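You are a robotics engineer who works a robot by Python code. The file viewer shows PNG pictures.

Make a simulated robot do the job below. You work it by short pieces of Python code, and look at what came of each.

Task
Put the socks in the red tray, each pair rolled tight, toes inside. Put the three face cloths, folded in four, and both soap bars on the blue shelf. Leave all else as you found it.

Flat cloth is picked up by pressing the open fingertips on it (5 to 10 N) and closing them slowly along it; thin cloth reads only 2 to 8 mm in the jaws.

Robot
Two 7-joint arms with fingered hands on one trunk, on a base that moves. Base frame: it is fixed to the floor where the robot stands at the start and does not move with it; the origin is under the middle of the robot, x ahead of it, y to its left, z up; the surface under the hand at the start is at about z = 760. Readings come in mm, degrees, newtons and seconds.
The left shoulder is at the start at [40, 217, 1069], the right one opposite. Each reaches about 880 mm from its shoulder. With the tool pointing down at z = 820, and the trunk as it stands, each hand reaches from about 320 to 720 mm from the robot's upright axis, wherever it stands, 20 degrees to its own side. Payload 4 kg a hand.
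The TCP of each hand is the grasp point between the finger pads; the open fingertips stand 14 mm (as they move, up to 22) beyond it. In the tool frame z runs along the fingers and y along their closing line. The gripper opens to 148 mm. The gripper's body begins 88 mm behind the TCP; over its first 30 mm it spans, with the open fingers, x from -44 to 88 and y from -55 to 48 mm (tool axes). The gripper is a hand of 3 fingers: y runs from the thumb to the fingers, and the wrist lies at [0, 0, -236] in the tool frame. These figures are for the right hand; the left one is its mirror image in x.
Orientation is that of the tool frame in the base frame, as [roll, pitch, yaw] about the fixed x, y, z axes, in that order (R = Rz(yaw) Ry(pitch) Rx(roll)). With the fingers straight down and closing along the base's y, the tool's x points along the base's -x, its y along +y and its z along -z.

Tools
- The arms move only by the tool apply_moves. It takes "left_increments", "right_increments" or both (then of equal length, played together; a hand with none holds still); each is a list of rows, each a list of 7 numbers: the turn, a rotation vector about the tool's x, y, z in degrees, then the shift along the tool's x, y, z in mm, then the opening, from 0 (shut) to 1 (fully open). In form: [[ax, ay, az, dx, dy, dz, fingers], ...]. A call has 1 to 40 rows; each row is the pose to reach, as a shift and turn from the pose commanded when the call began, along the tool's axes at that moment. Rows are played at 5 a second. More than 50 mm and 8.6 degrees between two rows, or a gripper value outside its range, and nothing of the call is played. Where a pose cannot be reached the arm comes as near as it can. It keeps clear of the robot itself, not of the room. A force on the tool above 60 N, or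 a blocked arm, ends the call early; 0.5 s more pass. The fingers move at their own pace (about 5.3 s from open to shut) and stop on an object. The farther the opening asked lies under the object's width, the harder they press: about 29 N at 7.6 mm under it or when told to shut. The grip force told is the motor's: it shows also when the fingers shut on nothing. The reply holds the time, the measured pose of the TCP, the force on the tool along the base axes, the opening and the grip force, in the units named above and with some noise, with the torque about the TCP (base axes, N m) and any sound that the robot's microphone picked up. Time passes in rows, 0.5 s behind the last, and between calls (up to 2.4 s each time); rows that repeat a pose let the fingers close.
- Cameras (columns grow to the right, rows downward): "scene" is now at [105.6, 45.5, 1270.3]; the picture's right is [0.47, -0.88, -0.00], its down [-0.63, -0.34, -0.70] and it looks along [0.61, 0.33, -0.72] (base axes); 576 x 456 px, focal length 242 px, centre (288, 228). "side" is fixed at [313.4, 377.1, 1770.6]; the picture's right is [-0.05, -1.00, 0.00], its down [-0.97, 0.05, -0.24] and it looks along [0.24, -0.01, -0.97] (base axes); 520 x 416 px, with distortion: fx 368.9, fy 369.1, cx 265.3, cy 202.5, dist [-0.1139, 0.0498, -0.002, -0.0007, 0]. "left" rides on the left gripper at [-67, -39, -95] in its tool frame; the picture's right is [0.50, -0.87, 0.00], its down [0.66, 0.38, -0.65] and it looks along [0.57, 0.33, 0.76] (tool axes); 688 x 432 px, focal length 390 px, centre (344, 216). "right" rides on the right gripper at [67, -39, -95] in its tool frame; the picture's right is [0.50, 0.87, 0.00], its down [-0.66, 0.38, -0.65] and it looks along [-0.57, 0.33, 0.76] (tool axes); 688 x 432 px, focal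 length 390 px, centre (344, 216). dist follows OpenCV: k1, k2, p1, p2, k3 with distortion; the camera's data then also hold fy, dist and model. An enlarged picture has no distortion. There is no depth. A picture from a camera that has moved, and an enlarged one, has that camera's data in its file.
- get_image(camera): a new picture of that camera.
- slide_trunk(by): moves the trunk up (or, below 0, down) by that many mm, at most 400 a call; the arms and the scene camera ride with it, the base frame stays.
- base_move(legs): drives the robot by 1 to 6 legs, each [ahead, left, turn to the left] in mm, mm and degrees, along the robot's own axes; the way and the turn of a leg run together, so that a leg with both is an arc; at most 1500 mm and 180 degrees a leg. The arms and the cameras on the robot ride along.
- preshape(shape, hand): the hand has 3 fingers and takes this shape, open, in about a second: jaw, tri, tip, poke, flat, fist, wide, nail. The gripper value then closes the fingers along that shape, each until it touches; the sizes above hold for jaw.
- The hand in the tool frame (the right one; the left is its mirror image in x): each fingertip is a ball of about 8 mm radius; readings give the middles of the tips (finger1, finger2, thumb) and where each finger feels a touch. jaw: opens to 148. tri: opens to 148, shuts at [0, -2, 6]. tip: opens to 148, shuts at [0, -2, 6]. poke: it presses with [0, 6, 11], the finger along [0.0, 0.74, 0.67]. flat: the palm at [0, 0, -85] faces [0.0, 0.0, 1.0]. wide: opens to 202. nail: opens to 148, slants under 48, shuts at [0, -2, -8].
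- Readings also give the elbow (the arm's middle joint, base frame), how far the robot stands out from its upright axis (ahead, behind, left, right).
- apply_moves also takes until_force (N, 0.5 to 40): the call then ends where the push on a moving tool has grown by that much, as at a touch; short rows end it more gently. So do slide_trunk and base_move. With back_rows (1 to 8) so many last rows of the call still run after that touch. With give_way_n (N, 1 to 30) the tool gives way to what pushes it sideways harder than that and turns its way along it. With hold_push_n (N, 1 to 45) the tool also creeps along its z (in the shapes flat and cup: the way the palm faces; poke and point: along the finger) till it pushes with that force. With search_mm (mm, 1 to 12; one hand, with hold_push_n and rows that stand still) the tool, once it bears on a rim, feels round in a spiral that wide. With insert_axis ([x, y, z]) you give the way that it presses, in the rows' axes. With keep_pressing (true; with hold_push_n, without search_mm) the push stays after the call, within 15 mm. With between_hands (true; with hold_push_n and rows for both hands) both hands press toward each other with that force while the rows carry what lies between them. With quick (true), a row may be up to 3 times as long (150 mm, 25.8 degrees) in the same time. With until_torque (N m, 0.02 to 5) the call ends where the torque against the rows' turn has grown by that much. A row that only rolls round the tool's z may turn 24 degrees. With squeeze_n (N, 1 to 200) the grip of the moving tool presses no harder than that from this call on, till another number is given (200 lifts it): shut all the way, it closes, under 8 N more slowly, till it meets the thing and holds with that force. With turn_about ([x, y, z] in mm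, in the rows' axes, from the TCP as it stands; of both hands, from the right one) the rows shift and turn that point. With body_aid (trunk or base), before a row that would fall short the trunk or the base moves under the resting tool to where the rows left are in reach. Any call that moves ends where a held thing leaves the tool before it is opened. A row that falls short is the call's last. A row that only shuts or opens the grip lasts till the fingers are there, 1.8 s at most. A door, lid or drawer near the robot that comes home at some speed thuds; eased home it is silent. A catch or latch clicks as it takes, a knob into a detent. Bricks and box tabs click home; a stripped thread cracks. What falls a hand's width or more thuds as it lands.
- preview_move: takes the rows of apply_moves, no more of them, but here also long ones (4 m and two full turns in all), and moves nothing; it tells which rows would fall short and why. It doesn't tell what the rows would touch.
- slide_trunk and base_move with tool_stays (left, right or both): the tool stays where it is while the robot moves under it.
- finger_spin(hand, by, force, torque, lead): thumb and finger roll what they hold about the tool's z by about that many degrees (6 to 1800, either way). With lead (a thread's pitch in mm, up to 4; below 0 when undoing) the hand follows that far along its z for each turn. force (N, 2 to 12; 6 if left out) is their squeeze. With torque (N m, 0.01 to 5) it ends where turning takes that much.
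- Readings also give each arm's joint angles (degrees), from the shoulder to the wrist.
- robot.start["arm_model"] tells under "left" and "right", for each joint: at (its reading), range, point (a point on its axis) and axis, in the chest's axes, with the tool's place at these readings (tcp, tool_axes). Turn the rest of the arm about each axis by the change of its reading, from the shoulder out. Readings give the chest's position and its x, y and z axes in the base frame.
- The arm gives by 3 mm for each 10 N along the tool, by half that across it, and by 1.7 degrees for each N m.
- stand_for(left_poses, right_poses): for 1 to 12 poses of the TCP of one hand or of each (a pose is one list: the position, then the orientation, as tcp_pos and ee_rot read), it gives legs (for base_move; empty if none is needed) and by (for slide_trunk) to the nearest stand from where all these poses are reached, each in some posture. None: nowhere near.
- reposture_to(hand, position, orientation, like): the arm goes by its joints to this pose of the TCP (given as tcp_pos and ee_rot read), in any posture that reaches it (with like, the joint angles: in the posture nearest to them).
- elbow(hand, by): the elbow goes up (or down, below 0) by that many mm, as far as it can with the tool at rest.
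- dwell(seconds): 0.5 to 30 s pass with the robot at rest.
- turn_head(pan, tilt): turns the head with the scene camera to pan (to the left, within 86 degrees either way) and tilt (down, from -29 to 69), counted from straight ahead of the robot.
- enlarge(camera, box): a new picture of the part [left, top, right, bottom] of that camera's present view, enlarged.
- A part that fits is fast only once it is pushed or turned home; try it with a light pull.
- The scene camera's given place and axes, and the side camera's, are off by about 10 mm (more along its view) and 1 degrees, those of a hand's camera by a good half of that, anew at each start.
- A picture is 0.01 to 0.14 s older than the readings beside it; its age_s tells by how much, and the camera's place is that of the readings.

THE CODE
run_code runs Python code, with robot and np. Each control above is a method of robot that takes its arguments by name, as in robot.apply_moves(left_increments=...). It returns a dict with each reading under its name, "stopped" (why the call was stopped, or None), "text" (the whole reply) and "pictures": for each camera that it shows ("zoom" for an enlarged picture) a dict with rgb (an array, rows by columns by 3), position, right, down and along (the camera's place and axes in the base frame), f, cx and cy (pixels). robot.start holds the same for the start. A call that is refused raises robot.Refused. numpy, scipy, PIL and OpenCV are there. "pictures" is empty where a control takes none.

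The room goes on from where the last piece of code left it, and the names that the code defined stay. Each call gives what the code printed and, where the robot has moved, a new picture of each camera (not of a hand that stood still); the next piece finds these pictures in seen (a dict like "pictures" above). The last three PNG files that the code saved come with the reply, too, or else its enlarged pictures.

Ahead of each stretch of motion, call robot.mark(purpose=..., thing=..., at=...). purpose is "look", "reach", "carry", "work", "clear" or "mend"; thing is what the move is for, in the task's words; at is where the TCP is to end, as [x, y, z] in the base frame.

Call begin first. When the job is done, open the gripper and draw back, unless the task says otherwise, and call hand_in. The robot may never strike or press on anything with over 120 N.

Request:
begin()

```text
The code runs in /workdir/runs/start0.
t: 0.0
left_tcp_pos: [324.6, 409.0, 988.3]
left_ee_rot: [-179.9, -0.1, 180.0]
left_force: [0.0, 0.0, 0.0]
left_ft_torque: [0.0, 0.0, 0.0]
left_grip_width: 147.9
left_grip_force: 0.1
left_shape: jaw
left_fingertips: [[-70.7, 41.2, 6.7], [71.0, 40.9, 5.4], [-0.5, -82.3, 5.7]]
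left_joint angles: [131.9, 79.5, -104.3, 121.7, -122.5, 139.3, -98.7]
left_elbow: [116.0, 570.0, 1128.0]
right_tcp_pos: [520.7, -32.9, 900.4]
right_ee_rot: [180.0, -0.1, -180.0]
right_force: [0.0, 0.0, 0.0]
right_ft_torque: [0.0, 0.0, 0.0]
right_grip_width: 147.9
right_grip_force: 0.1
right_shape: jaw
right_fingertips: [[71.6, 40.6, 5.9], [-71.1, 40.5, 5.3], [-0.2, -81.6, 5.9]]
right_joint angles: [99.7, 15.6, -92.2, 86.0, -116.8, 110.9, 124.3]
right_elbow: [395.0, -286.0, 1129.0]
trunk travel left (down, up): [-239.0, 267.0]
robot x, y, heading: [-4.2, -1.9, -0.3]
stands out: [600.0, 280.0, 640.0, 350.0]
chest position: [4.2, 1.8, 1068.5]
chest axes: [[1.0, 0.0, -0.004], [0.0, 1.0, -0.0017], [0.004, 0.0017, 1.0]]
head pan, tilt: [28.2, 45.5]
at 0 s; pictures: scene, right, left, side
```

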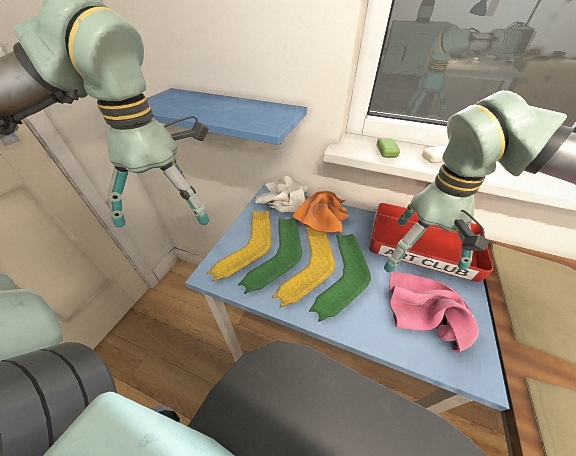

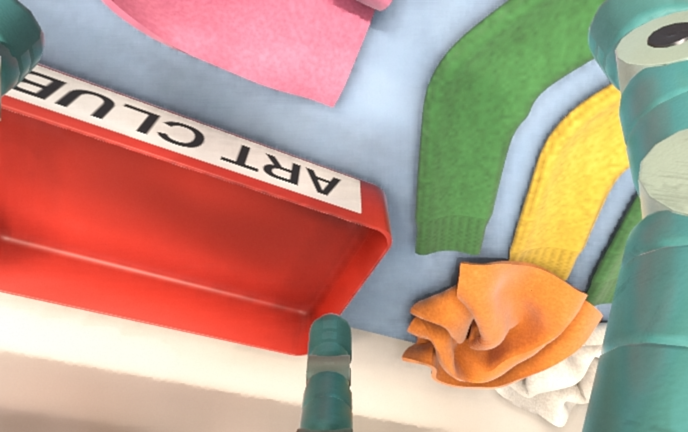

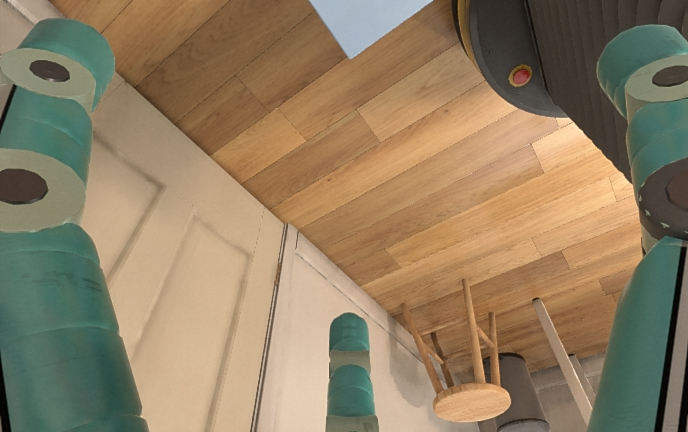

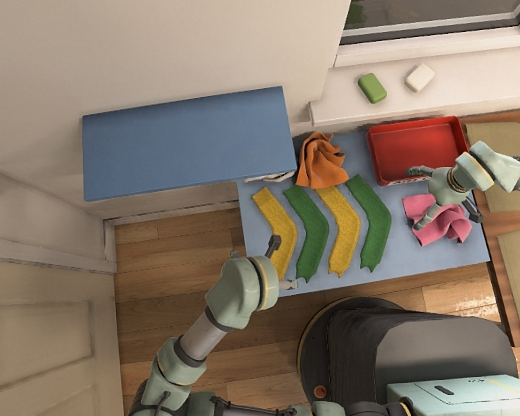

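```python
import numpy as np, cv2, os
from PIL import Image
print(os.getcwd())
print(robot.start.keys())
for k,v in robot.start['pictures'].items():
    print(k,{a:b for a,b in v.items() if a!='rgb'})
print(robot.start['arm_model'])
r=robot.enlarge(camera='side',box=[220,110,500,310])
print(r['text'], r['pictures'].keys())
r2=robot.enlarge(camera='scene',box=[180,150,520,420])
```

```text
/workdir/runs/start0
dict_keys(['stopped', 'text', 't', 'left_tcp_pos', 'left_ee_rot', 'left_force', 'left_ft_torque', 'left_grip_width', 'left_grip_force', 'left_shape', 'left_fingertips', 'left_joint angles', 'left_elbow', 'right_tcp_pos', 'right_ee_rot', 'right_force', 'right_ft_torque', 'right_grip_width', 'right_grip_force', 'right_shape', 'right_fingertips', 'right_joint angles', 'right_elbow', 'trunk travel left (down, up)', 'robot x, y, heading', 'stands out', 'chest position', 'chest axes', 'head pan, tilt', 'pictures', 'arm_model'])
scene {'position': array([ 105.6,   45.5, 1270.3]), 'right': array([ 4.728e-01, -8.812e-01, -4.000e-04]), 'down': array([-0.6312, -0.3384, -0.6979]), 'along': array([ 0.6149,  0.3302, -0.7162]), 'f': 242.4, 'cx': 288.0, 'cy': 228.0, 'age_s': 0.031}
right {'position': array([453.8, -72.1, 995. ]), 'right': array([-4.992e-01,  8.665e-01,  5.000e-04]), 'down': array([0.6571, 0.3782, 0.6522]), 'along': array([ 0.5649,  0.326 , -0.7581]), 'f': 389.6, 'cx': 344.0, 'cy': 216.0, 'age_s': 0.053}
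left {'position': array([ 391.3,  371. , 1084.1]), 'right': array([-0.4998, -0.8661,  0.002 ]), 'down': array([-0.6543,  0.3791,  0.6544]), 'along': array([-0.5675,  0.3258, -0.7561]), 'f': 389.6, 'cx': 344.0, 'cy': 216.0, 'age_s': 0.046}
side {'position': array([ 313.4,  377.1, 1770.6]), 'right': array([-0.0465, -0.9989,  0.    ]), 'down': array([-0.9707,  0.0452, -0.2361]), 'along': array([ 0.2358, -0.011 , -0.9717]), 'f': 368.9, 'cx': 265.3, 'cy': 202.5, 'fy': 369.1, 'dist': array([-0.1139,  0.0498, -0.002 , -0.0007,  0.    ]), 'model': 'radial', 'age_s': 0.103}
{'left': {'at': [131.92, 79.46, -104.34, 121.71, -122.48, 139.33, -98.68], 'range': [[-66.0, 170.0], [-23.0, 147.0], [-147.0, 147.0], [2.0, 144.0], [-164.0, 164.0], [-164.0, 164.0], [-172.0, 172.0]], 'point': [[35.8, 144.6, 1.2], [35.8, 214.7, 1.3], [50.6, 322.4, 15.0], [111.5, 568.4, 60.5], [188.4, 531.3, 99.4], [315.2, 405.1, 160.2], [315.5, 405.2, 105.2]], 'axis': [[0.0, -1.0, -0.0017], [-0.671, -0.0013, 0.7415], [-0.1356, -0.9829, -0.1244], [0.4695, 0.0468, -0.8817], [-0.6709, 0.6681, -0.3217], [-0.1346, 0.8548, 0.5011], [-0.007, -0.0022, 1.0]], 'slides': [False, False, False, False, False, False, False], 'tcp': [316.8, 405.6, -75.5], 'tool_axes': [[-1.0, -0.0005, -0.007], [-0.0005, 1.0, 0.0022], [0.007, 0.0022, -1.0]]}, 'right': {'at': [99.7, 15.62, -92.2, 85.97, -116.81, 110.87, 124.29], 'range': [[-66.0, 170.0], [-23.0, 147.0], [-147.0, 147.0], [2.0, 144.0], [-164.0, 164.0], [-164.0, 164.0], [-172.0, 172.0]], 'point': [[35.8, -148.2, 0.7], [35.8, -218.4, 0.6], [139.7, -247.9, 18.7], [390.4, -287.9, 61.4], [448.3, -214.4, 68.3], [512.1, -36.7, 72.4], [512.4, -36.5, 17.4]], 'axis': [[0.0, -1.0, -0.0017], [0.1724, 0.0017, -0.985], [0.9486, -0.2696, 0.1656], [-0.1621, 0.0353, 0.9861], [0.3376, 0.941, 0.0218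], [-0.4844, 0.7169, -0.5013], [0.0065, 0.0028, -1.0]], 'slides': [False, False, False, False, False, False, False], 'tcp': [513.6, -36.0, -163.3], 'tool_axes': [[-1.0, 0.0003, -0.0065], [0.0003, 1.0, 0.0028], [0.0065, 0.0028, -1.0]]}}
1.78 times; it has an f, cx and cy of its own dict_keys(['zoom'])
at 0 s; pictures: 002_zoom.png, 003_zoom.png
```

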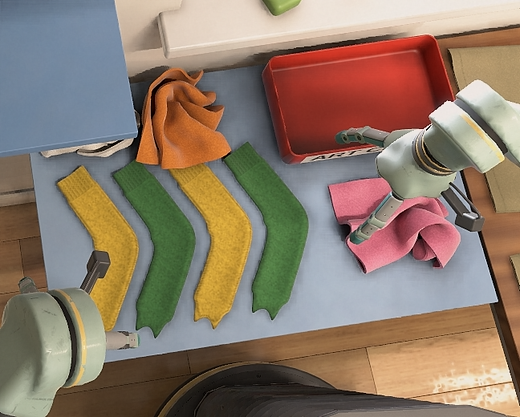

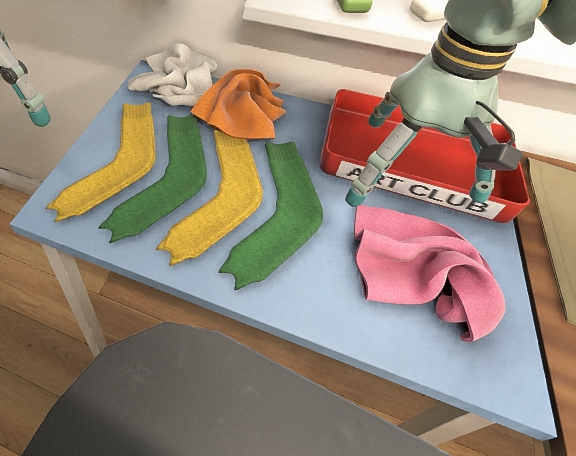

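```python
from scipy.spatial.transform import Rotation as Rot
def ray(p,u,v):
    if 'dist' in p and p.get('dist') is not None:
        K=np.array([[p['f'],0,p['cx']],[0,p.get('fy',p['f']),p['cy']],[0,0,1]])
        x,y=cv2.undistortPoints(np.array([[[u,v]]],float),K,np.array(p['dist']))[0,0]
    else:
        x=(u-p['cx'])/p['f']; y=(v-p['cy'])/p.get('fy',p['f'])
    d=np.array(p['along'])+x*np.array(p['right'])+y*np.array(p['down'])
    return np.array(p['position'],float),d/np.linalg.norm(d)
def onz(p,u,v,z=760):
    o,d=ray(p,u,v); return o+d*(z-o[2])/d[2]
def proj(p,P):
    P=np.atleast_2d(np.array(P,float))-np.array(p['position'])
    X=P@np.array(p['right']);Y=P@np.array(p['down']);Z=P@np.array(p['along'])
    x=X/Z;y=Y/Z
    if 'dist' in p and p.get('dist') is not None:
        k1,k2,p1,p2,k3=p['dist'];r2=x*x+y*y;rad=1+k1*r2+k2*r2**2+k3*r2**3
        x,y=x*rad+2*p1*x*y+p2*(r2+2*x*x),y*rad+p1*(r2+2*y*y)+2*p2*x*y
    return np.stack([p['cx']+p['f']*x,p['cy']+p.get('fy',p['f'])*y],1)
def tri(*obs):
    A=np.zeros((3,3));b=np.zeros(3);rs=[]
    for p,u,v in obs:
        o,d=ray(p,u,v);M=np.eye(3)-np.outer(d,d);A+=M;b+=M@o;rs.append((o,M))
    X=np.linalg.solve(A,b)
    return X.round(1),[round(float(np.linalg.norm(M@(X-o))),1) for o,M in rs]
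def ortho(p,x0,x1,y0,y1,z=760,s=2.0,name=None,grid=50):
    # top view: up = +x, right = -y
    xs=np.arange(x1,x0,-1/s); ys=np.arange(y1,y0,-1/s)
    X,Y=np.meshgrid(xs,ys,indexing='ij')
    P=np.stack([X.ravel(),Y.ravel(),np.full(X.size,z)],1)
    uv=proj(p,P).astype(np.float32)
    Z=(P-np.array(p['position']))@np.array(p['along'])
    uv[Z<10]=-100
    im=cv2.remap(np.ascontiguousarray(p['rgb']),uv[:,0].reshape(X.shape)-0.5,uv[:,1].reshape(X.shape)-0.5,cv2.INTER_CUBIC)
    if grid:
        ov=im.copy()
        for x in range(int(np.ceil(x0/grid))*grid,int(x1)+1,grid):
            r=int((x1-x)*s); cv2.line(ov,(0,r),(im.shape[1],r),(255,255,255),1)
        for y in range(int(np.ceil(y0/grid))*grid,int(y1)+1,grid):
            c=int((y1-y)*s); cv2.line(ov,(c,0),(c,im.shape[0]),(255,255,255),1)
        im=cv2.addWeighted(ov,0.3,im,0.7,0)
        for x in range(int(np.ceil(x0/grid))*grid,int(x1)+1,grid):
            r=int((x1-x)*s); cv2.putText(im,str(x),(2,r-2),0,0.4,(0,0,0),1)
        for y in range(int(np.ceil(y0/grid))*grid,int(y1)+1,grid):
            c=int((y1-y)*s); cv2.putText(im,str(y),(c+2,12),0,0.4,(0,0,0),1)
    if name: Image.fromarray(im).save(name)
    return im
def zoom(cam,box): return robot.enlarge(camera=cam,box=box)['pictures']['zoom']
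S0=robot.start['pictures']
zs=r['pictures']['zoom']; zc=r2['pictures']['zoom']
ortho(zs,250,800,-250,520,s=1.5,name='o_side.png')
ortho(zc,250,800,-250,520,s=1.5,name='o_scene.png')
ortho(S0['right'],250,800,-250,520,s=1.5,name='o_right.png')
```

```text
at 0 s; pictures: o_side.png, o_scene.png, o_right.png
```

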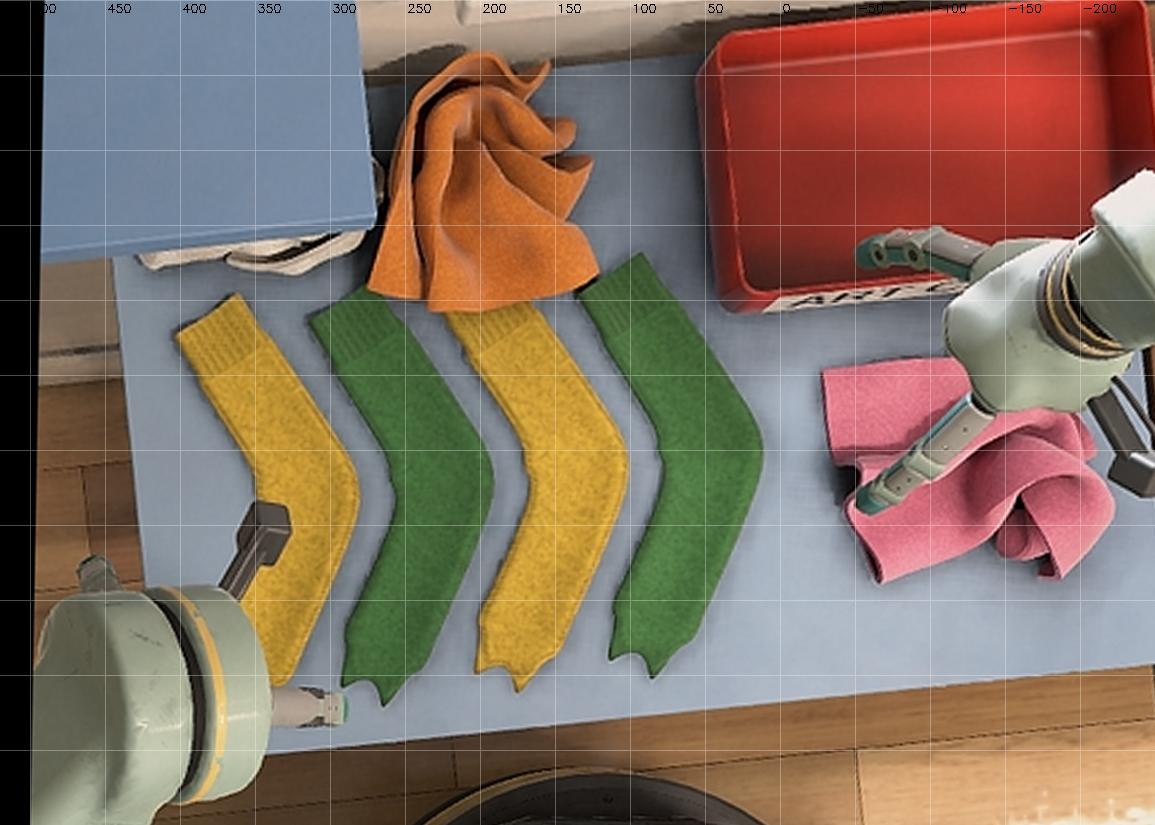

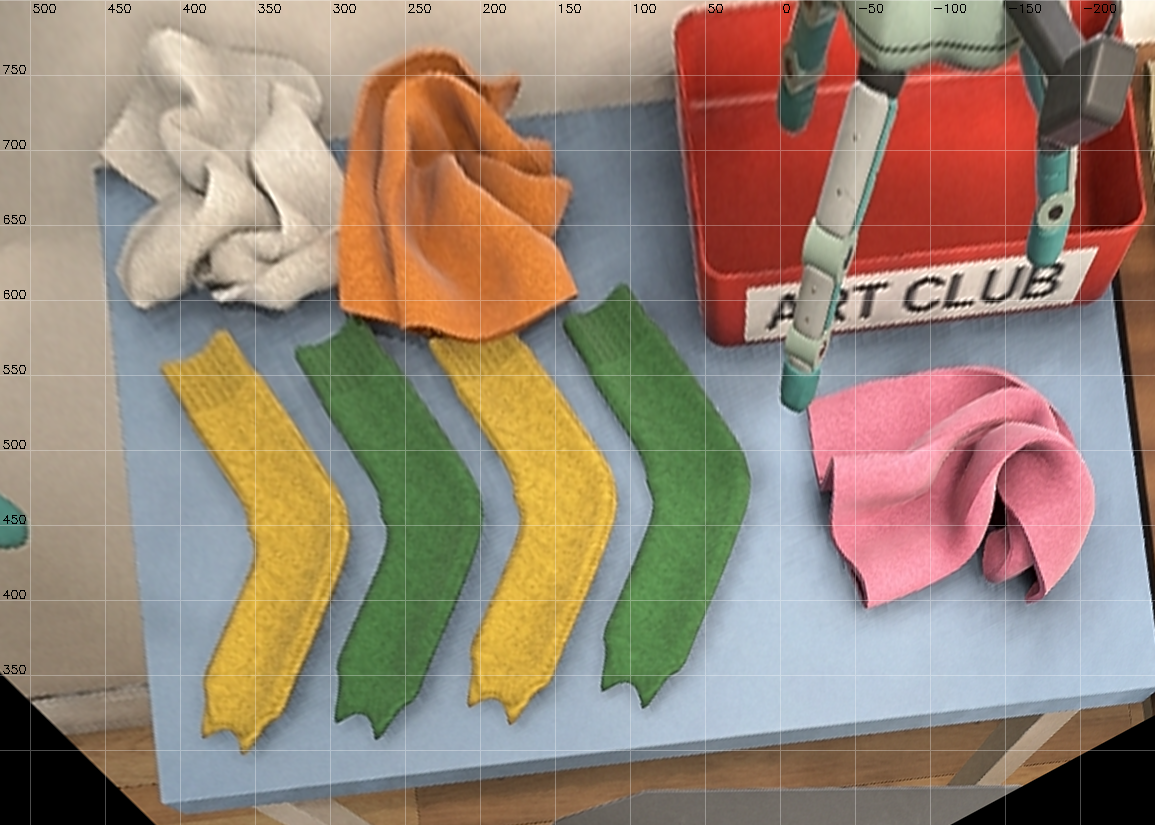

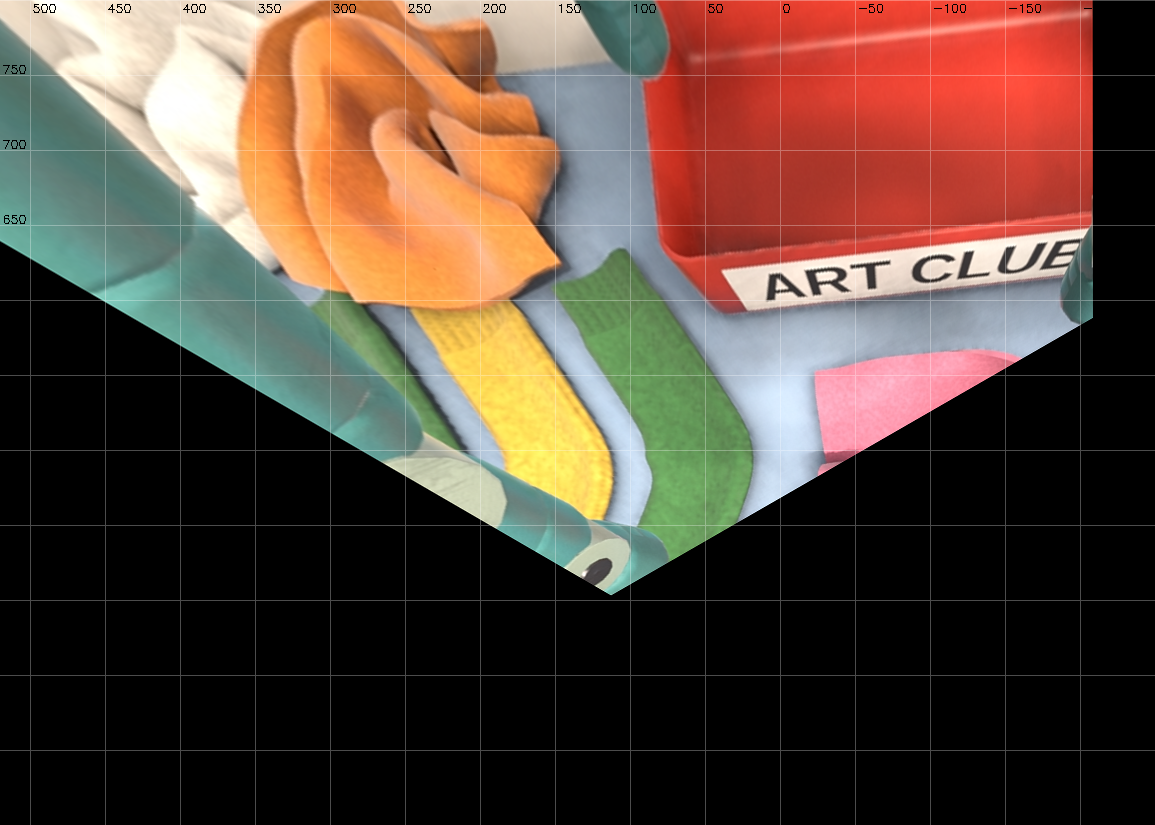

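```python
a=zoom('scene',[245,165,365,255]); b=zoom('scene',[375,255,495,365]); c=zoom('scene',[200,230,380,340])
```

```text
at 0 s; pictures: 004_zoom.png, 005_zoom.png, 006_zoom.png
```

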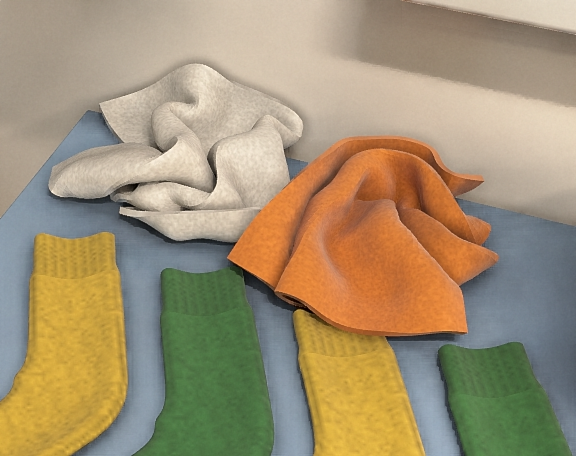

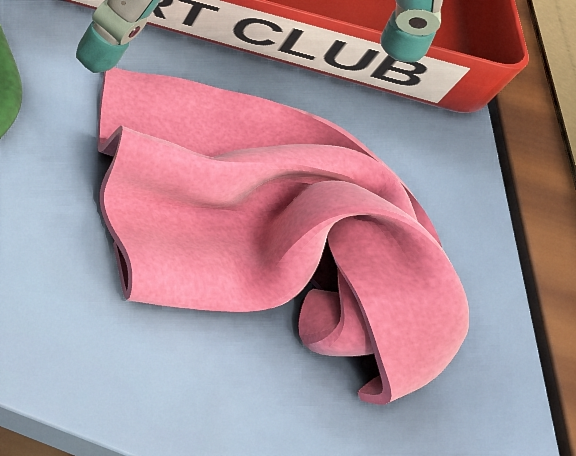

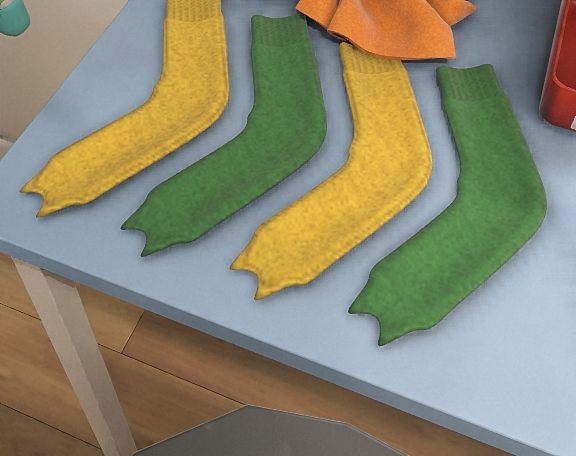

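```python
d=zoom('side',[330,40,460,140]); e=zoom('scene',[340,110,480,200]); f=zoom('right',[390,240,640,432])
```

```text
at 0 s; pictures: 007_zoom.png, 008_zoom.png, 009_zoom.png
```

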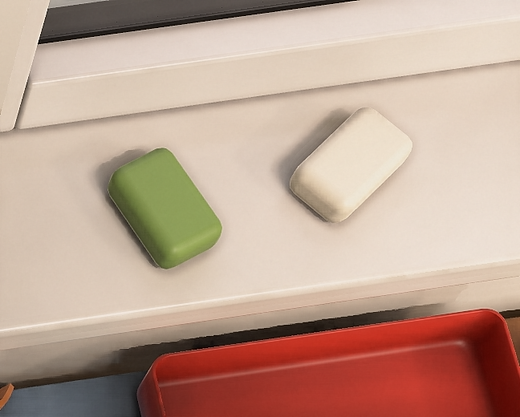

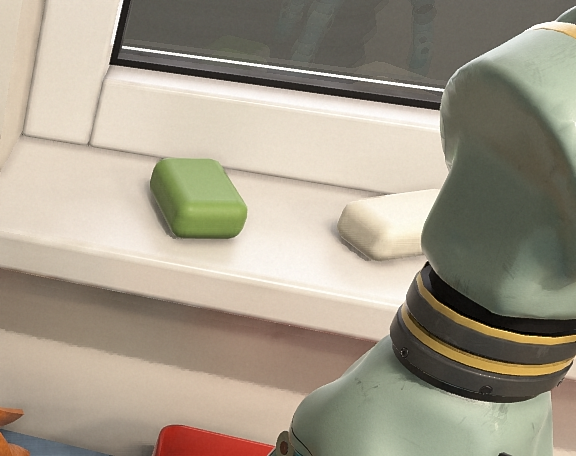

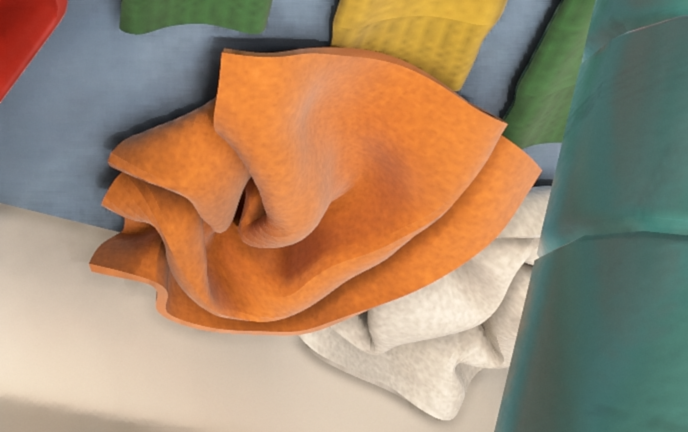

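```python
sc=S0['scene'];sd=S0['side']
print('shelf back right',tri((sc,308,107),(sd,283,86)))
print('shelf front right',tri((sc,280,136),(sd,297,168)))
print('shelf back left',tri((sc,172,89),(sd,83,116)))
print('green soap top',tri((e,198,180),(d,168,203)))
print('white soap', tri((e,375,232),(d,318,195)))
print('sock toe', tri((zc,236,290),(zs,272,321)))
print('table near-left', onz(zc,10,225), 'near right',onz(zc,556,436),'far left',onz(zc,142,60))
g=zoom('scene',[130,70,330,170]); h=zoom('side',[60,60,330,230]); i_=zoom('scene',[440,200,576,456])
```

```text
shelf back right (array([ 756.9,  323.2, 1027.9]), [8.8, 8.8])
shelf front right (array([ 560.9,  303.1, 1029.2]), [6.4, 6.4])
shelf back left (array([ 705.3,  781. , 1023.7]), [12.6, 12.6])
green soap top (array([787.9,  94.2, 962.5]), [8.4, 8.4])
white soap (array([801.8, -16.1, 945.4]), [4.6, 4.6])
sock toe (array([342.2,  86.6, 742.2]), [7.1, 7.1])
table near-left [263.58387113 410.60571233 760.        ] near right [ 343.60886556 -253.38982803  760.        ] far left [687.91334442 456.50110129 760.        ]
at 0 s; pictures: 010_zoom.png, 011_zoom.png, 012_zoom.png
```

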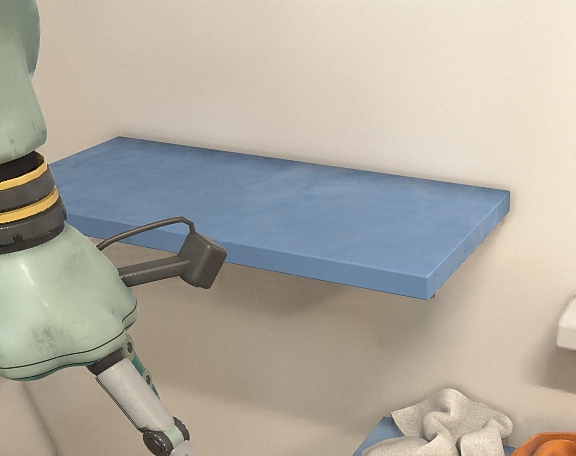

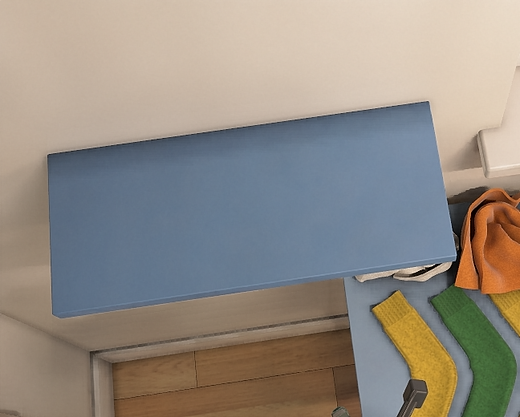

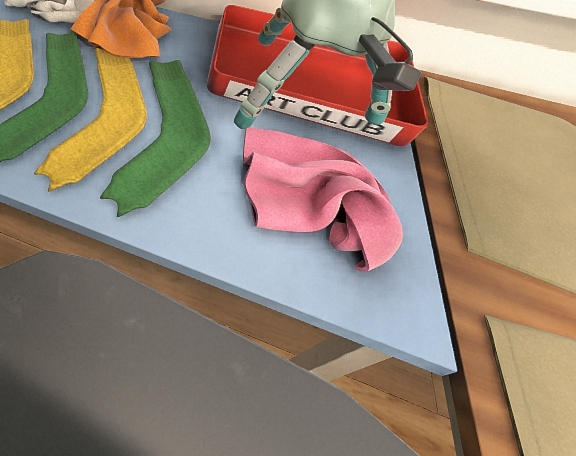

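```python
def Rm(rpy): return Rot.from_euler('xyz',rpy,degrees=True).as_matrix()
def tips(st,h):
    R=Rm(st[h+'_ee_rot']);return np.array(st[h+'_tcp_pos'])+np.array(st[h+'_fingertips'])@R.T
def overlay(p,P,name=None,scale=1):
    im=np.ascontiguousarray(p['rgb']).copy()
    if scale!=1: im=cv2.resize(im,None,fx=scale,fy=scale,interpolation=cv2.INTER_CUBIC)
    for q in proj(p,P):
        if np.all(np.abs(q)<1e4): cv2.drawMarker(im,(int(q[0]*scale),int(q[1]*scale)),(255,0,255),cv2.MARKER_CROSS,10,1)
    if name: Image.fromarray(im).save(name)
    return im
T=np.vstack([tips(robot.start,'right'),tips(robot.start,'left')]);print(T)
z1=zoom('scene',[375,195,495,290]); z2=zoom('scene',[100,150,220,245]); z3=zoom('side',[395,155,495,235]); z4=zoom('side',[215,235,315,315])
Image.fromarray(np.hstack([overlay(z1,T),overlay(z2,T)])).save('a.png')
Image.fromarray(np.hstack([overlay(z3,T),overlay(z4,T)])).save('b.png')
for z in (z1,z2,z3,z4): print(proj(z,T).round(0).tolist())
```

```text
[[ 449.08981162    7.7         894.6249745 ]
 [ 591.79064147    7.6         894.97591523]
 [ 520.88970226 -114.5         894.49965992]
 [ 395.28807313  450.18824355  981.40471827]
 [ 253.59055879  449.89051293  982.95255094]
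 [ 325.09030158  326.69017698  982.742785  ]]
[[70.0, 303.0], [134.0, 91.0], [415.0, 292.0], [-910.0, -107.0], [-1192.0, 78.0], [-804.0, 70.0]]
[[1390.0, 519.0], [1454.0, 307.0], [1735.0, 508.0], [410.0, 109.0], [128.0, 294.0], [516.0, 286.0]]
[[92.0, 362.0], [54.0, 90.0], [310.0, 212.0], [-807.0, 494.0], [-799.0, 830.0], [-518.0, 643.0]]
[[1032.0, -42.0], [991.0, -331.0], [1264.0, -201.0], [77.0, 98.0], [86.0, 455.0], [384.0, 257.0]]
at 0 s; pictures: a.png, b.png
```

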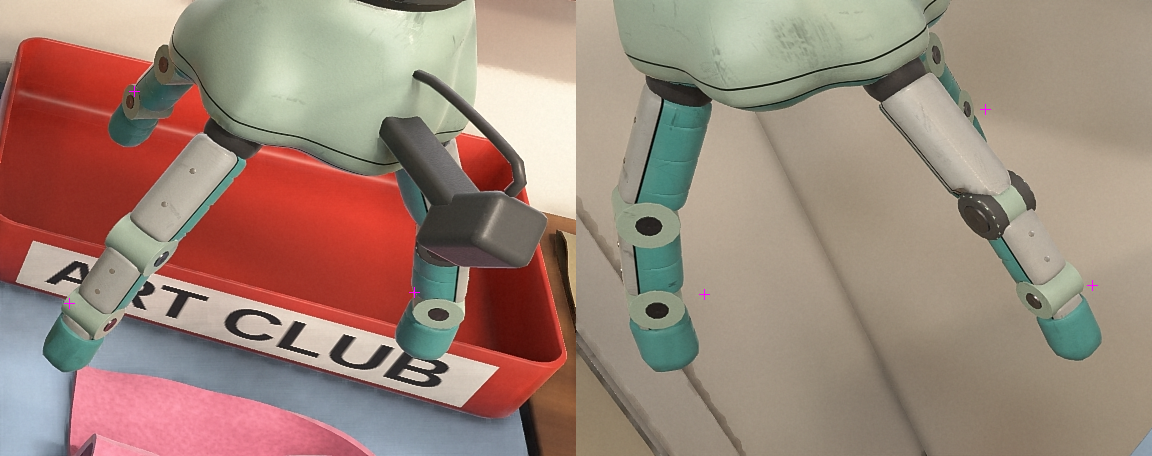

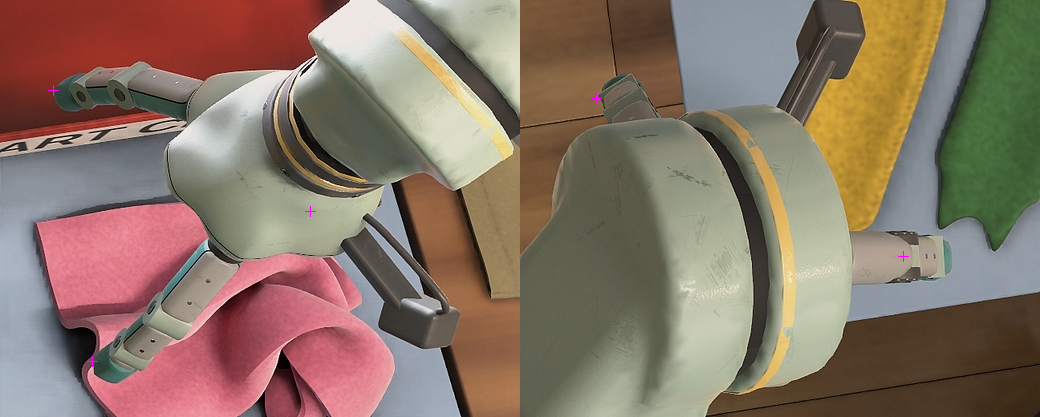

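```python
from scipy.optimize import least_squares
CAL={k:np.zeros(6) for k in ('scene','side','right','left')}
def corr(p,c):
    q=dict(p);A=np.stack([p['right'],p['down'],p['along']],1).astype(float)
    q['position']=np.array(p['position'])+A@c[3:]
    return q,A
BASE={}
def fix(p,cam,c=None,ref=None):
    # correction in base-frame-of-camera: rotation vector (deg) and shift (mm) in the axes of the un-zoomed camera (ref)
    c=CAL[cam] if c is None else c
    ref=ref or p.get('ref') or p
    A=np.stack([ref['right'],ref['down'],ref['along']],1).astype(float)
    Rw=Rot.from_rotvec(A@np.radians(c[:3])).as_matrix()
    q=dict(p);q['position']=np.array(p['position'])+A@c[3:]
    for k in('right','down','along'):q[k]=Rw@np.array(p[k])
    return q
print(z1['along'],sc['along'],z1['cx'],z1['f'])
def o2p(p,col,row,x1=800,y1=520,s=1.5,z=760): return proj(p,[x1-row/s,y1-col/s,z])[0]
OBS=[] # (cam, pic, ref, uv, pointid or xyz, sigma px)
def add(cam,p,uv,pt,sig=2,ref=None): OBS.append((cam,p,ref or S0[cam],np.array(uv,float),pt,sig))
add('scene',z1,(69,349),T[0],5);add('scene',z1,(131,129),T[1],5);add('scene',z1,(423,338),T[2],5)
add('scene',z2,(90,347),T[4],5);add('scene',z2,(496,335),T[5],5)
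add('side',z3,(112,366),T[0],4);add('side',z3,(70,94),T[1],4);add('side',z4,(97,88),T[3],5);add('side',z4,(416,259),T[5],5)
add('right',S0['right'],(330,331),T[1],3); add('left',S0['left'],(349,330),T[4],3)
F={'g2tr':[(652,679),(645,708),None],'g2tl':[(610,659),(601,689),None],'y2tr':[(519,691),(512,724),None],'y2tl':[(475,672),(468,705),None],
'g1tr':[(385,706),(377,739),None],'g1tl':[(342,686),(335,720),None],'g2cr':[(642,253),(626,284),(624,248)],'g2cl':[(580,294),(563,320),(554,286)],
'y1cl':[(175,336),(161,367),None],'y1cr':[(237,293),(224,331),None],'pk':[(822,369),(806,403),(815,372)],'o1':[(599,275),(577,296),(561,264)],'o2':[(429,311),(401,325),(356,301)]}
for n,(a_,b_,c_) in F.items():
    add('side',zs,o2p(zs,*a_),n,1.5);add('scene',zc,o2p(zc,*b_),n,1.5)
    if c_: add('right',S0['right'],o2p(S0['right'],*c_),n,2.5)
for n,a_,b_ in (('sbr',(510,191),(429,101)),('sfr',(427,277),(457,256)),('sbl',(118,137),(48,154))):
    add('scene',g,a_,n,1.5);add('side',h,b_,n,1.5)
add('scene',zc,(10,225),'tnl',1.5);add('left',S0['left'],(351,59),'tnl',2)
add('scene',zc,(556,436),'tnr',1.5);add('side',zs,(498,301),'tnr',1.5)
ZP={n:(765,4) for n in F if n[0] in 'gy'};ZP['tnl']=(760,3);ZP['tnr']=(760,3)
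def bundle():
    names=sorted({o[4] for o in OBS if isinstance(o[4],str)})
    P0=[tri(*[(fix(o[1],o[0],ref=o[2]),*o[3]) for o in OBS if isinstance(o[4],str) and o[4]==n])[0] for n in names]
    cams=list(CAL)
    def res(x):
        C={k:x[6*i:6*i+6] for i,k in enumerate(cams)};P=dict(zip(names,x[24:].reshape(-1,3)));r=[]
        for cam,p,ref,uv,pt,sig in OBS:
            r+=list((proj(fix(p,cam,C[cam],ref),P[pt] if isinstance(pt,str) else pt)[0]-uv)/sig)
        for k in cams:
            s=1 if k in('scene','side') else .55
            r+=list(C[k]/(s*np.array([1,1,1,8,8,14])))
        for n,(z,s) in ZP.items():
            if n in P: r.append((P[n][2]-z)/s)
        return np.array(r)
    o=least_squares(res,np.concatenate([CAL[k] for k in cams]+P0),loss='soft_l1')
    for i,k in enumerate(cams): CAL[k]=o.x[6*i:6*i+6]; print(k,CAL[k].round(2))
    print('rms',np.sqrt(np.mean(o.fun**2)))
    return dict(zip(names,o.x[24:].reshape(-1,3).round(1)))
PT=bundle()
for k,v in PT.items():print(k,v)
```

```text
[ 0.6149  0.3302 -0.7162] [ 0.6149  0.3302 -0.7162] -417.6 1163.4
scene [  0.35   0.57   0.28  -0.25 -15.66  11.27]
side [ 0.07 -0.57 -0.18 -2.25  0.64 -5.37]
right [-0.09  0.02 -0.07  5.68  4.1   7.24]
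left [-0.08  0.04  0.17 -1.52  0.95  0.7 ]
rms 0.424436703202646
g1tl [342.8 303.3 764.8]
g1tr [329.6 275.  765.2]
g2cl [604.7 147.9 769. ]
g2cr [631.8 106.2 766.2]
g2tl [361.6 125.6 765.1]
g2tr [348.7  96.9 764.6]
o1 [613.8 137.1 776.9]
o2 [586.6 249.3 785.8]
pk [555.3 -14.7 760.8]
sbl [ 714.   786.3 1033.2]
sbr [ 761.4  329.6 1036. ]
sfr [ 562.9  308.  1038.3]
tnl [290.1 422.6 758.7]
tnr [ 363.2 -249.9  759.9]
y1cl [576.5 415.8 766.5]
y1cr [604.4 375.1 765.1]
y2tl [352.4 214.8 764.4]
y2tr [339.6 185.5 764.2]
at 0 s; pictures: none, as the robot has not moved
```

```python
k1=zoom('right',[390,170,590,296]); k2=zoom('scene',[265,265,360,335]); k3=zoom('side',[320,215,400,280])
```

```text
at 0 s; pictures: 017_zoom.png, 018_zoom.png, 019_zoom.png
```

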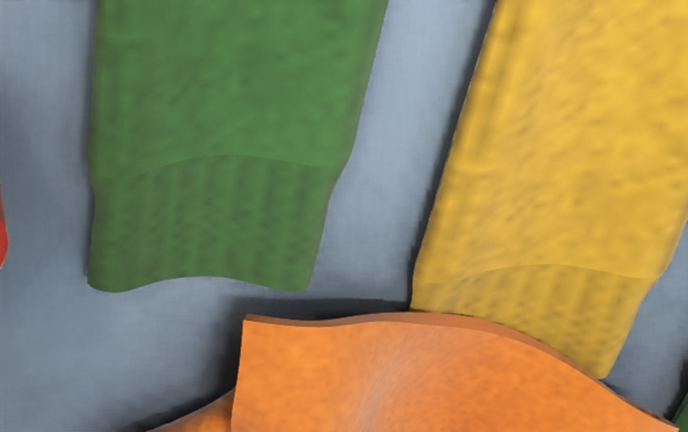

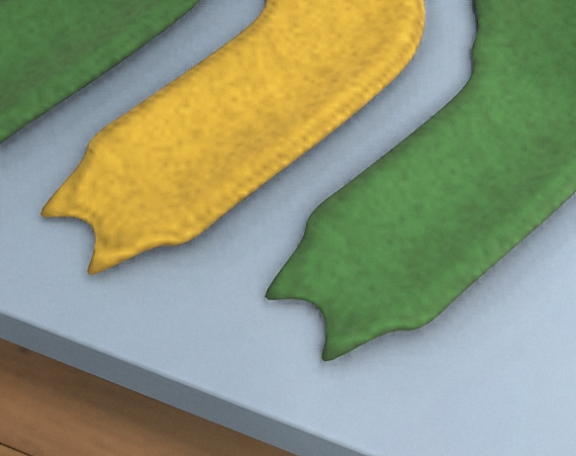

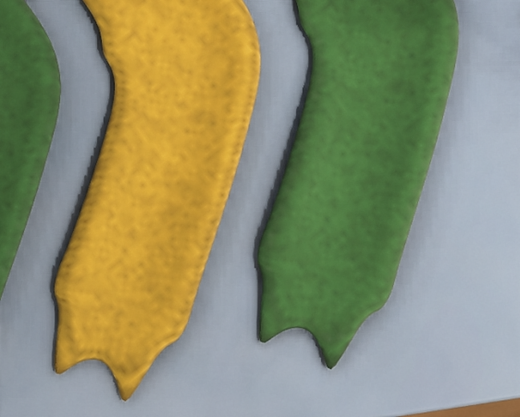

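```python
def Z(cam,box):
    ref=robot.get_image(camera=cam)['pictures'][cam]
    p=robot.enlarge(camera=cam,box=box)['pictures']['zoom']
    return fix(p,cam,ref=ref)
def G(cam): return fix(robot.get_image(camera=cam)['pictures'][cam],cam)
def boxfor(cam,P,m=4):
    p=G(cam);uv=proj(p,P);H,W=p['rgb'].shape[:2]
    return [int(max(0,uv[:,0].min()-m)),int(max(0,uv[:,1].min()-m)),int(min(W,uv[:,0].max()+m)),int(min(H,uv[:,1].max()+m))]
def top(cam,x0,x1,y0,y1,z=765,s=2,name=None,grid=50):
    p=Z(cam,boxfor(cam,[[x,y,z] for x in(x0,x1) for y in(y0,y1)]))
    return ortho(p,x0,x1,y0,y1,z,s,name,grid),p
im,p=top('scene',300,680,0,450,s=2,name='a.png')
im,p=top('side',300,680,0,450,s=2,name='b.png')
AM=robot.start['arm_model']
def fk(h,q,st):
    m=AM[h];Rw=np.eye(3);t=np.zeros(3);pts=[];axs=[]
    for i in range(7):
        a=np.array(m['axis'][i]);a=a/np.linalg.norm(a);p=np.array(m['point'][i])
        pts.append(Rw@p+t);axs.append(Rw@a)
        Ri=Rot.from_rotvec(a*np.radians(q[i]-m['at'][i])).as_matrix()
        t=Rw@(p-Ri@p)+t;Rw=Rw@Ri
    C=np.array(st['chest axes']).T;c=np.array(st['chest position'])
    return c+C@(Rw@np.array(m['tcp'])+t),C@Rw@np.array(m['tool_axes']).T,np.array(pts)@C.T+c,np.array(axs)@C.T
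st=robot.start
for h in('left','right'):
    o=fk(h,st[h+'_joint angles'],st);print(o[0],o[1].round(2),o[2].round(0))
```

```text
[320.82824264 407.44182233 991.04638269] [[-1. -0.  0.]
 [-0.  1.  0.]
 [-0.  0. -1.]] [[  40.  146. 1069.]
 [  40.  217. 1069.]
 [  55.  324. 1083.]
 [ 116.  570. 1127.]
 [ 193.  533. 1166.]
 [ 320.  407. 1227.]
 [ 320.  407. 1172.]]
[516.82278496 -34.32518594 903.17257086] [[-1. -0.  0.]
 [-0.  1.  0.]
 [-0.  0. -1.]] [[  40. -146. 1069.]
 [  40. -217. 1069.]
 [ 144. -246. 1087.]
 [ 395. -286. 1129.]
 [ 453. -212. 1135.]
 [ 516.  -35. 1139.]
 [ 516.  -34. 1084.]]
at 0 s; pictures: a.png, b.png
```

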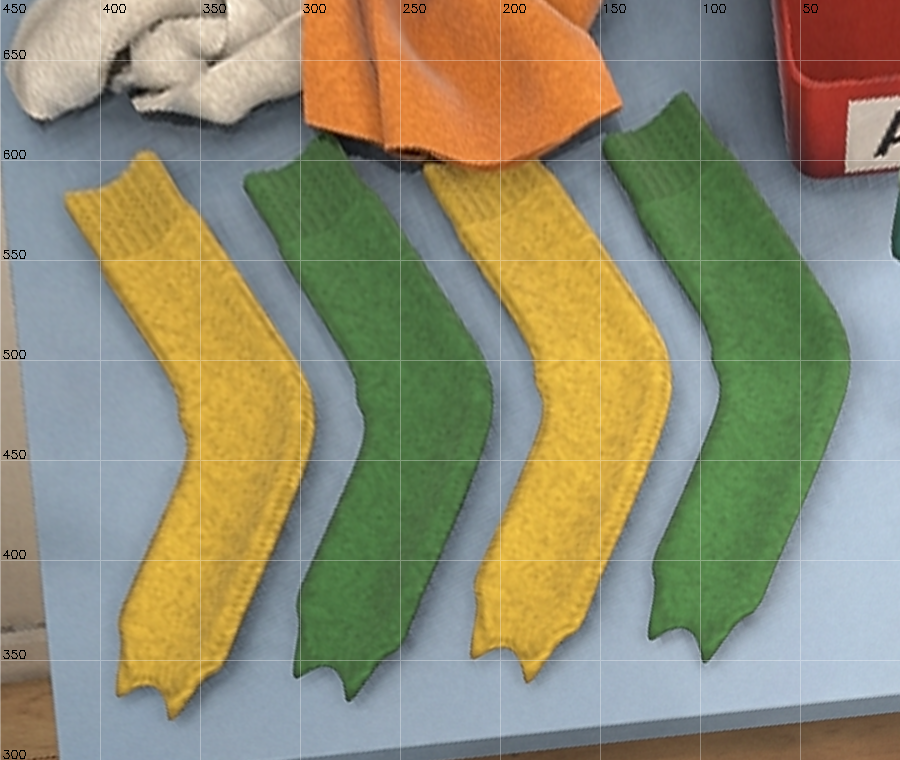

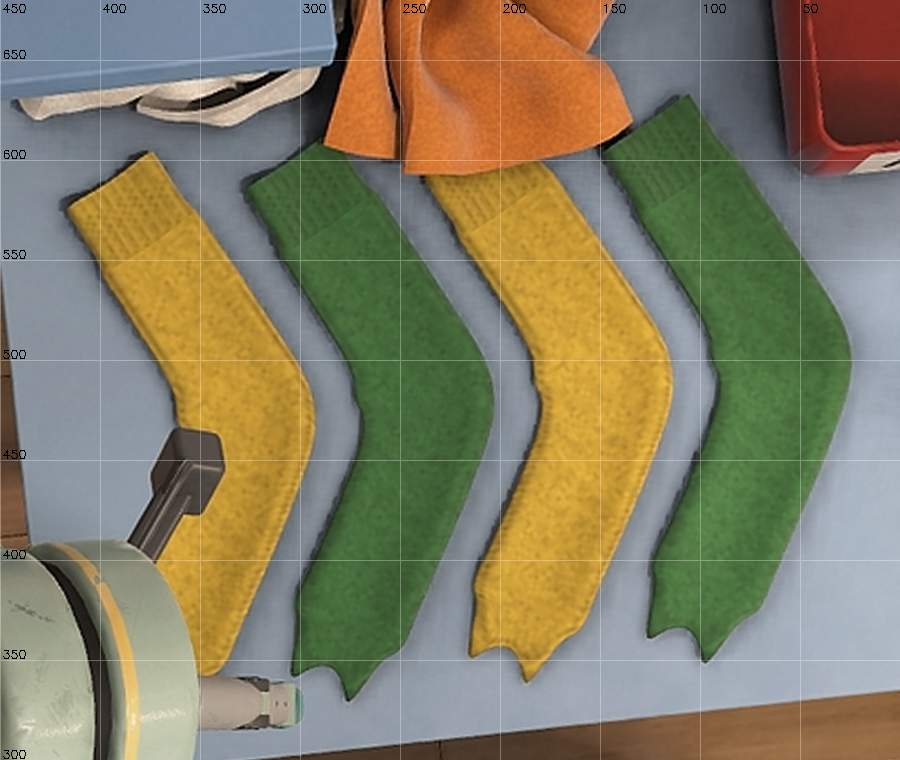

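```python
def dirv(az): return np.array([np.cos(np.radians(az)),np.sin(np.radians(az)),0.])
def rot(ax,deg): ax=np.array(ax,float);return Rot.from_rotvec(ax/np.linalg.norm(ax)*np.radians(deg)).as_matrix()
UP=np.array([0,0,1.])
def Rt(az,tilt,side):
    x=dirv(az+side);z=-UP;R=np.stack([x,np.cross(z,x),z],1)
    return rot(np.cross(UP,dirv(az)),tilt)@R
def rpy(R): return Rot.from_matrix(R).as_euler('xyz',degrees=True).round(2).tolist()
ST=dict(robot.start)
CMD={h:[np.array(ST[h+'_tcp_pos']),Rm(ST[h+'_ee_rot']),1.0] for h in('left','right')}
def meas(h): return np.array(ST[h+'_tcp_pos']),Rm(ST[h+'_ee_rot'])
def sync(h):
    p,R=meas(h);F=R.T@np.array(ST[h+'_force'])
    CMD[h][0]=p-R@(F*np.array([.15,.15,.3]));CMD[h][1]=R
def ang(A,B): return np.degrees(Rot.from_matrix(A.T@B).magnitude())
def lerp(a,b,t):
    return [a[0]+(b[0]-a[0])*t, a[1]@Rot.from_rotvec(Rot.from_matrix(a[1].T@b[1]).as_rotvec()*t).as_matrix(), a[2]+(b[2]-a[2])*t]
def wp(h,ws,start=None):
    cur=start or CMD[h];out=[cur]
    for w in ws:
        w=list(w)+[None]*(3-len(w))
        cur=[cur[0] if w[0] is None else np.array(w[0],float),cur[1] if w[1] is None else w[1],cur[2] if w[2] is None else w[2]];out.append(cur)
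    return out
def path(h,ws,mm=35,deg=7.5,n=None,smooth=True,start=None,dg=None):
    W=wp(h,ws,start)
    if smooth and len(W)>2:
        for _ in range(2):
            N=[W[0]]
            for i,(a,b) in enumerate(zip(W[:-1],W[1:])):
                L=max(np.linalg.norm(b[0]-a[0]),1e-6);t=min(.25,25/L)
                if i>0:N.append(lerp(a,b,t))
                if i<len(W)-2:N.append(lerp(a,b,1-t))
            W=N+[W[-1]]
    c=np.array([max(np.linalg.norm(b[0]-a[0])/mm,ang(a[1],b[1])/deg,abs(b[2]-a[2])/(dg or 1e9),1e-4) for a,b in zip(W[:-1],W[1:])])
    s=np.r_[0,np.cumsum(c)];n=max(n or 1,int(np.ceil(s[-1]-1e-3)));out=[]
    for k in range(1,n+1):
        x=s[-1]*k/n;i=min(np.searchsorted(s,x-1e-9)-1,len(c)-1);i=max(i,0)
        out.append(lerp(W[i],W[i+1],min(1,(x-s[i])/c[i])))
    return out
def rows(h,P):
    p0,R0,_=CMD[h]
    return [[*np.degrees(Rot.from_matrix(R0.T@R).as_rotvec()).round(3).tolist(),*(R0.T@(p-p0)).round(2).tolist(),float(np.clip(g,0,1))] for p,R,g in P]
def pad(L,R_):
    if L and R_:
        n=max(len(L),len(R_));L=L+[L[-1]]*(n-len(L));R_=R_+[R_[-1]]*(n-len(R_))
    return L,R_
def both(lw,rw,**k):
    n=max(len(path('left',lw,**k)),len(path('right',rw,**k)));k=dict(k);k['n']=n
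    return dict(L=path('left',lw,**k),R=path('right',rw,**k))
def preview(L=None,R=None):
    L,R=pad(L,R);a={}
    if L:a['left_increments']=rows('left',L[:40])
    if R:a['right_increments']=rows('right',R[:40])
    r=robot.preview_move(**a);print(r['text']);return r
TIPLOG=[]
def show(hs):
    for h in hs:
        print(h,'pos',ST[h+'_tcp_pos'],'rot',ST[h+'_ee_rot'],'F',ST[h+'_force'],'w',ST[h+'_grip_width'],'gF',ST[h+'_grip_force'],'q',ST[h+'_joint angles'],'err',np.round(np.array(ST[h+'_tcp_pos'])-CMD[h][0],1),round(ang(CMD[h][1],meas(h)[1]),1))
        print('   tips',tips(ST,h).round(1).tolist(),{k:v for k,v in LAST.items() if k.startswith(h) and 'touch' in k})
def upd(r):
    global LAST
    LAST=r;ST.update({k:v for k,v in r.items() if k!='pictures'})
    for k in r:
        if 'sound' in k or 'heard' in k: print('SOUND',r[k])
def go(L=None,R=None,quiet=False,**kw):
    L,R=pad(L,R);n=len(L or R);hs=[h for h,P in(('left',L),('right',R)) if P]
    for i in range(0,n,40):
        a={h+'_increments':rows(h,P[i:i+40]) for h,P in(('left',L),('right',R)) if P}
        r=robot.apply_moves(**a,**kw);upd(r)
        for h,P in(('left',L),('right',R)):
            if P:
                CMD[h]=list(P[i:i+40][-1]);TIPLOG.append((h,CMD[h][2],ST[h+'_grip_width'],ST[h+'_fingertips']))
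        extra=[l for l in r['text'].split('\n') if not any(l.startswith(k+':') for k in robot.start)]
        if extra and not quiet: print(extra)
        bad=[h for h in hs if np.linalg.norm(meas(h)[0]-CMD[h][0])>7 or ang(CMD[h][1],meas(h)[1])>4]
        if r['stopped'] or 'hold_push_n' in kw or bad:
            if r['stopped'] or bad: print('STOPPED',r['stopped'],'off:',[(h,np.round(meas(h)[0]-CMD[h][0],1),round(ang(CMD[h][1],meas(h)[1]),1)) for h in bad])
            for h in (hs if r['stopped'] or 'hold_push_n' in kw else bad): sync(h)
            if r['stopped']: break
    if not quiet: print('t',ST['t']);show(hs)
    return r
RL=Rt(69,22,210);RR=Rt(-59,25,210)
pl=np.array([385,270,766.]);pr=np.array([556,276,766.])
m=both([(pl+[-5,10,70],RL,.36)],[([540,130,880],None,.6),(pr+[0,-15,60],RR,.36)])
r=preview(**m);print({k:v for k,v in r.items() if k!='text'});print(len(m['L']))
```

```text
right hand would fall short: row 10, 11, 12, 13, 14 (row 10: joint 2 at its end (1 is at the shoulder); short by 16.0 mm and 4.0 degrees; no clear posture reaches the last pose from here; it does with the base 71.0 mm ahead and 71.0 to the left; it does with the tool turned by [25.0, -12.0, -11.0] degrees about the base axes; with body_aid the robot looks for a place from which the rows are in reach)
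left fingertips at the last pose, as now bent (base frame): [[326.0, 338.0, 817.0], [351.0, 206.0, 862.0], [458.0, 287.0, 817.0]]
right fingertips at the last pose, as now bent (base frame): [[515.0, 326.0, 857.0], [634.0, 267.0, 805.0], [512.0, 194.0, 805.0]]
{'stopped': None, 'right hand would fall short': 'row 10, 11, 12, 13, 14 (row 10: joint 2 at its end (1 is at the shoulder); short by 16.0 mm and 4.0 degrees; no clear posture reaches the last pose from here; it does with the base 71.0 mm ahead and 71.0 to the left; it does with the tool turned by [25.0, -12.0, -11.0] degrees about the base axes; with body_aid the robot looks for a place from which the rows are in reach)', 'left fingertips at the last pose, as now bent (base frame)': [[326.0, 338.0, 817.0], [351.0, 206.0, 862.0], [458.0, 287.0, 817.0]], 'right fingertips at the last pose, as now bent (base frame)': [[515.0, 326.0, 857.0], [634.0, 267.0, 805.0], [512.0, 194.0, 805.0]], 'pictures': {}}
14
at 0 s; pictures: scene, side
```

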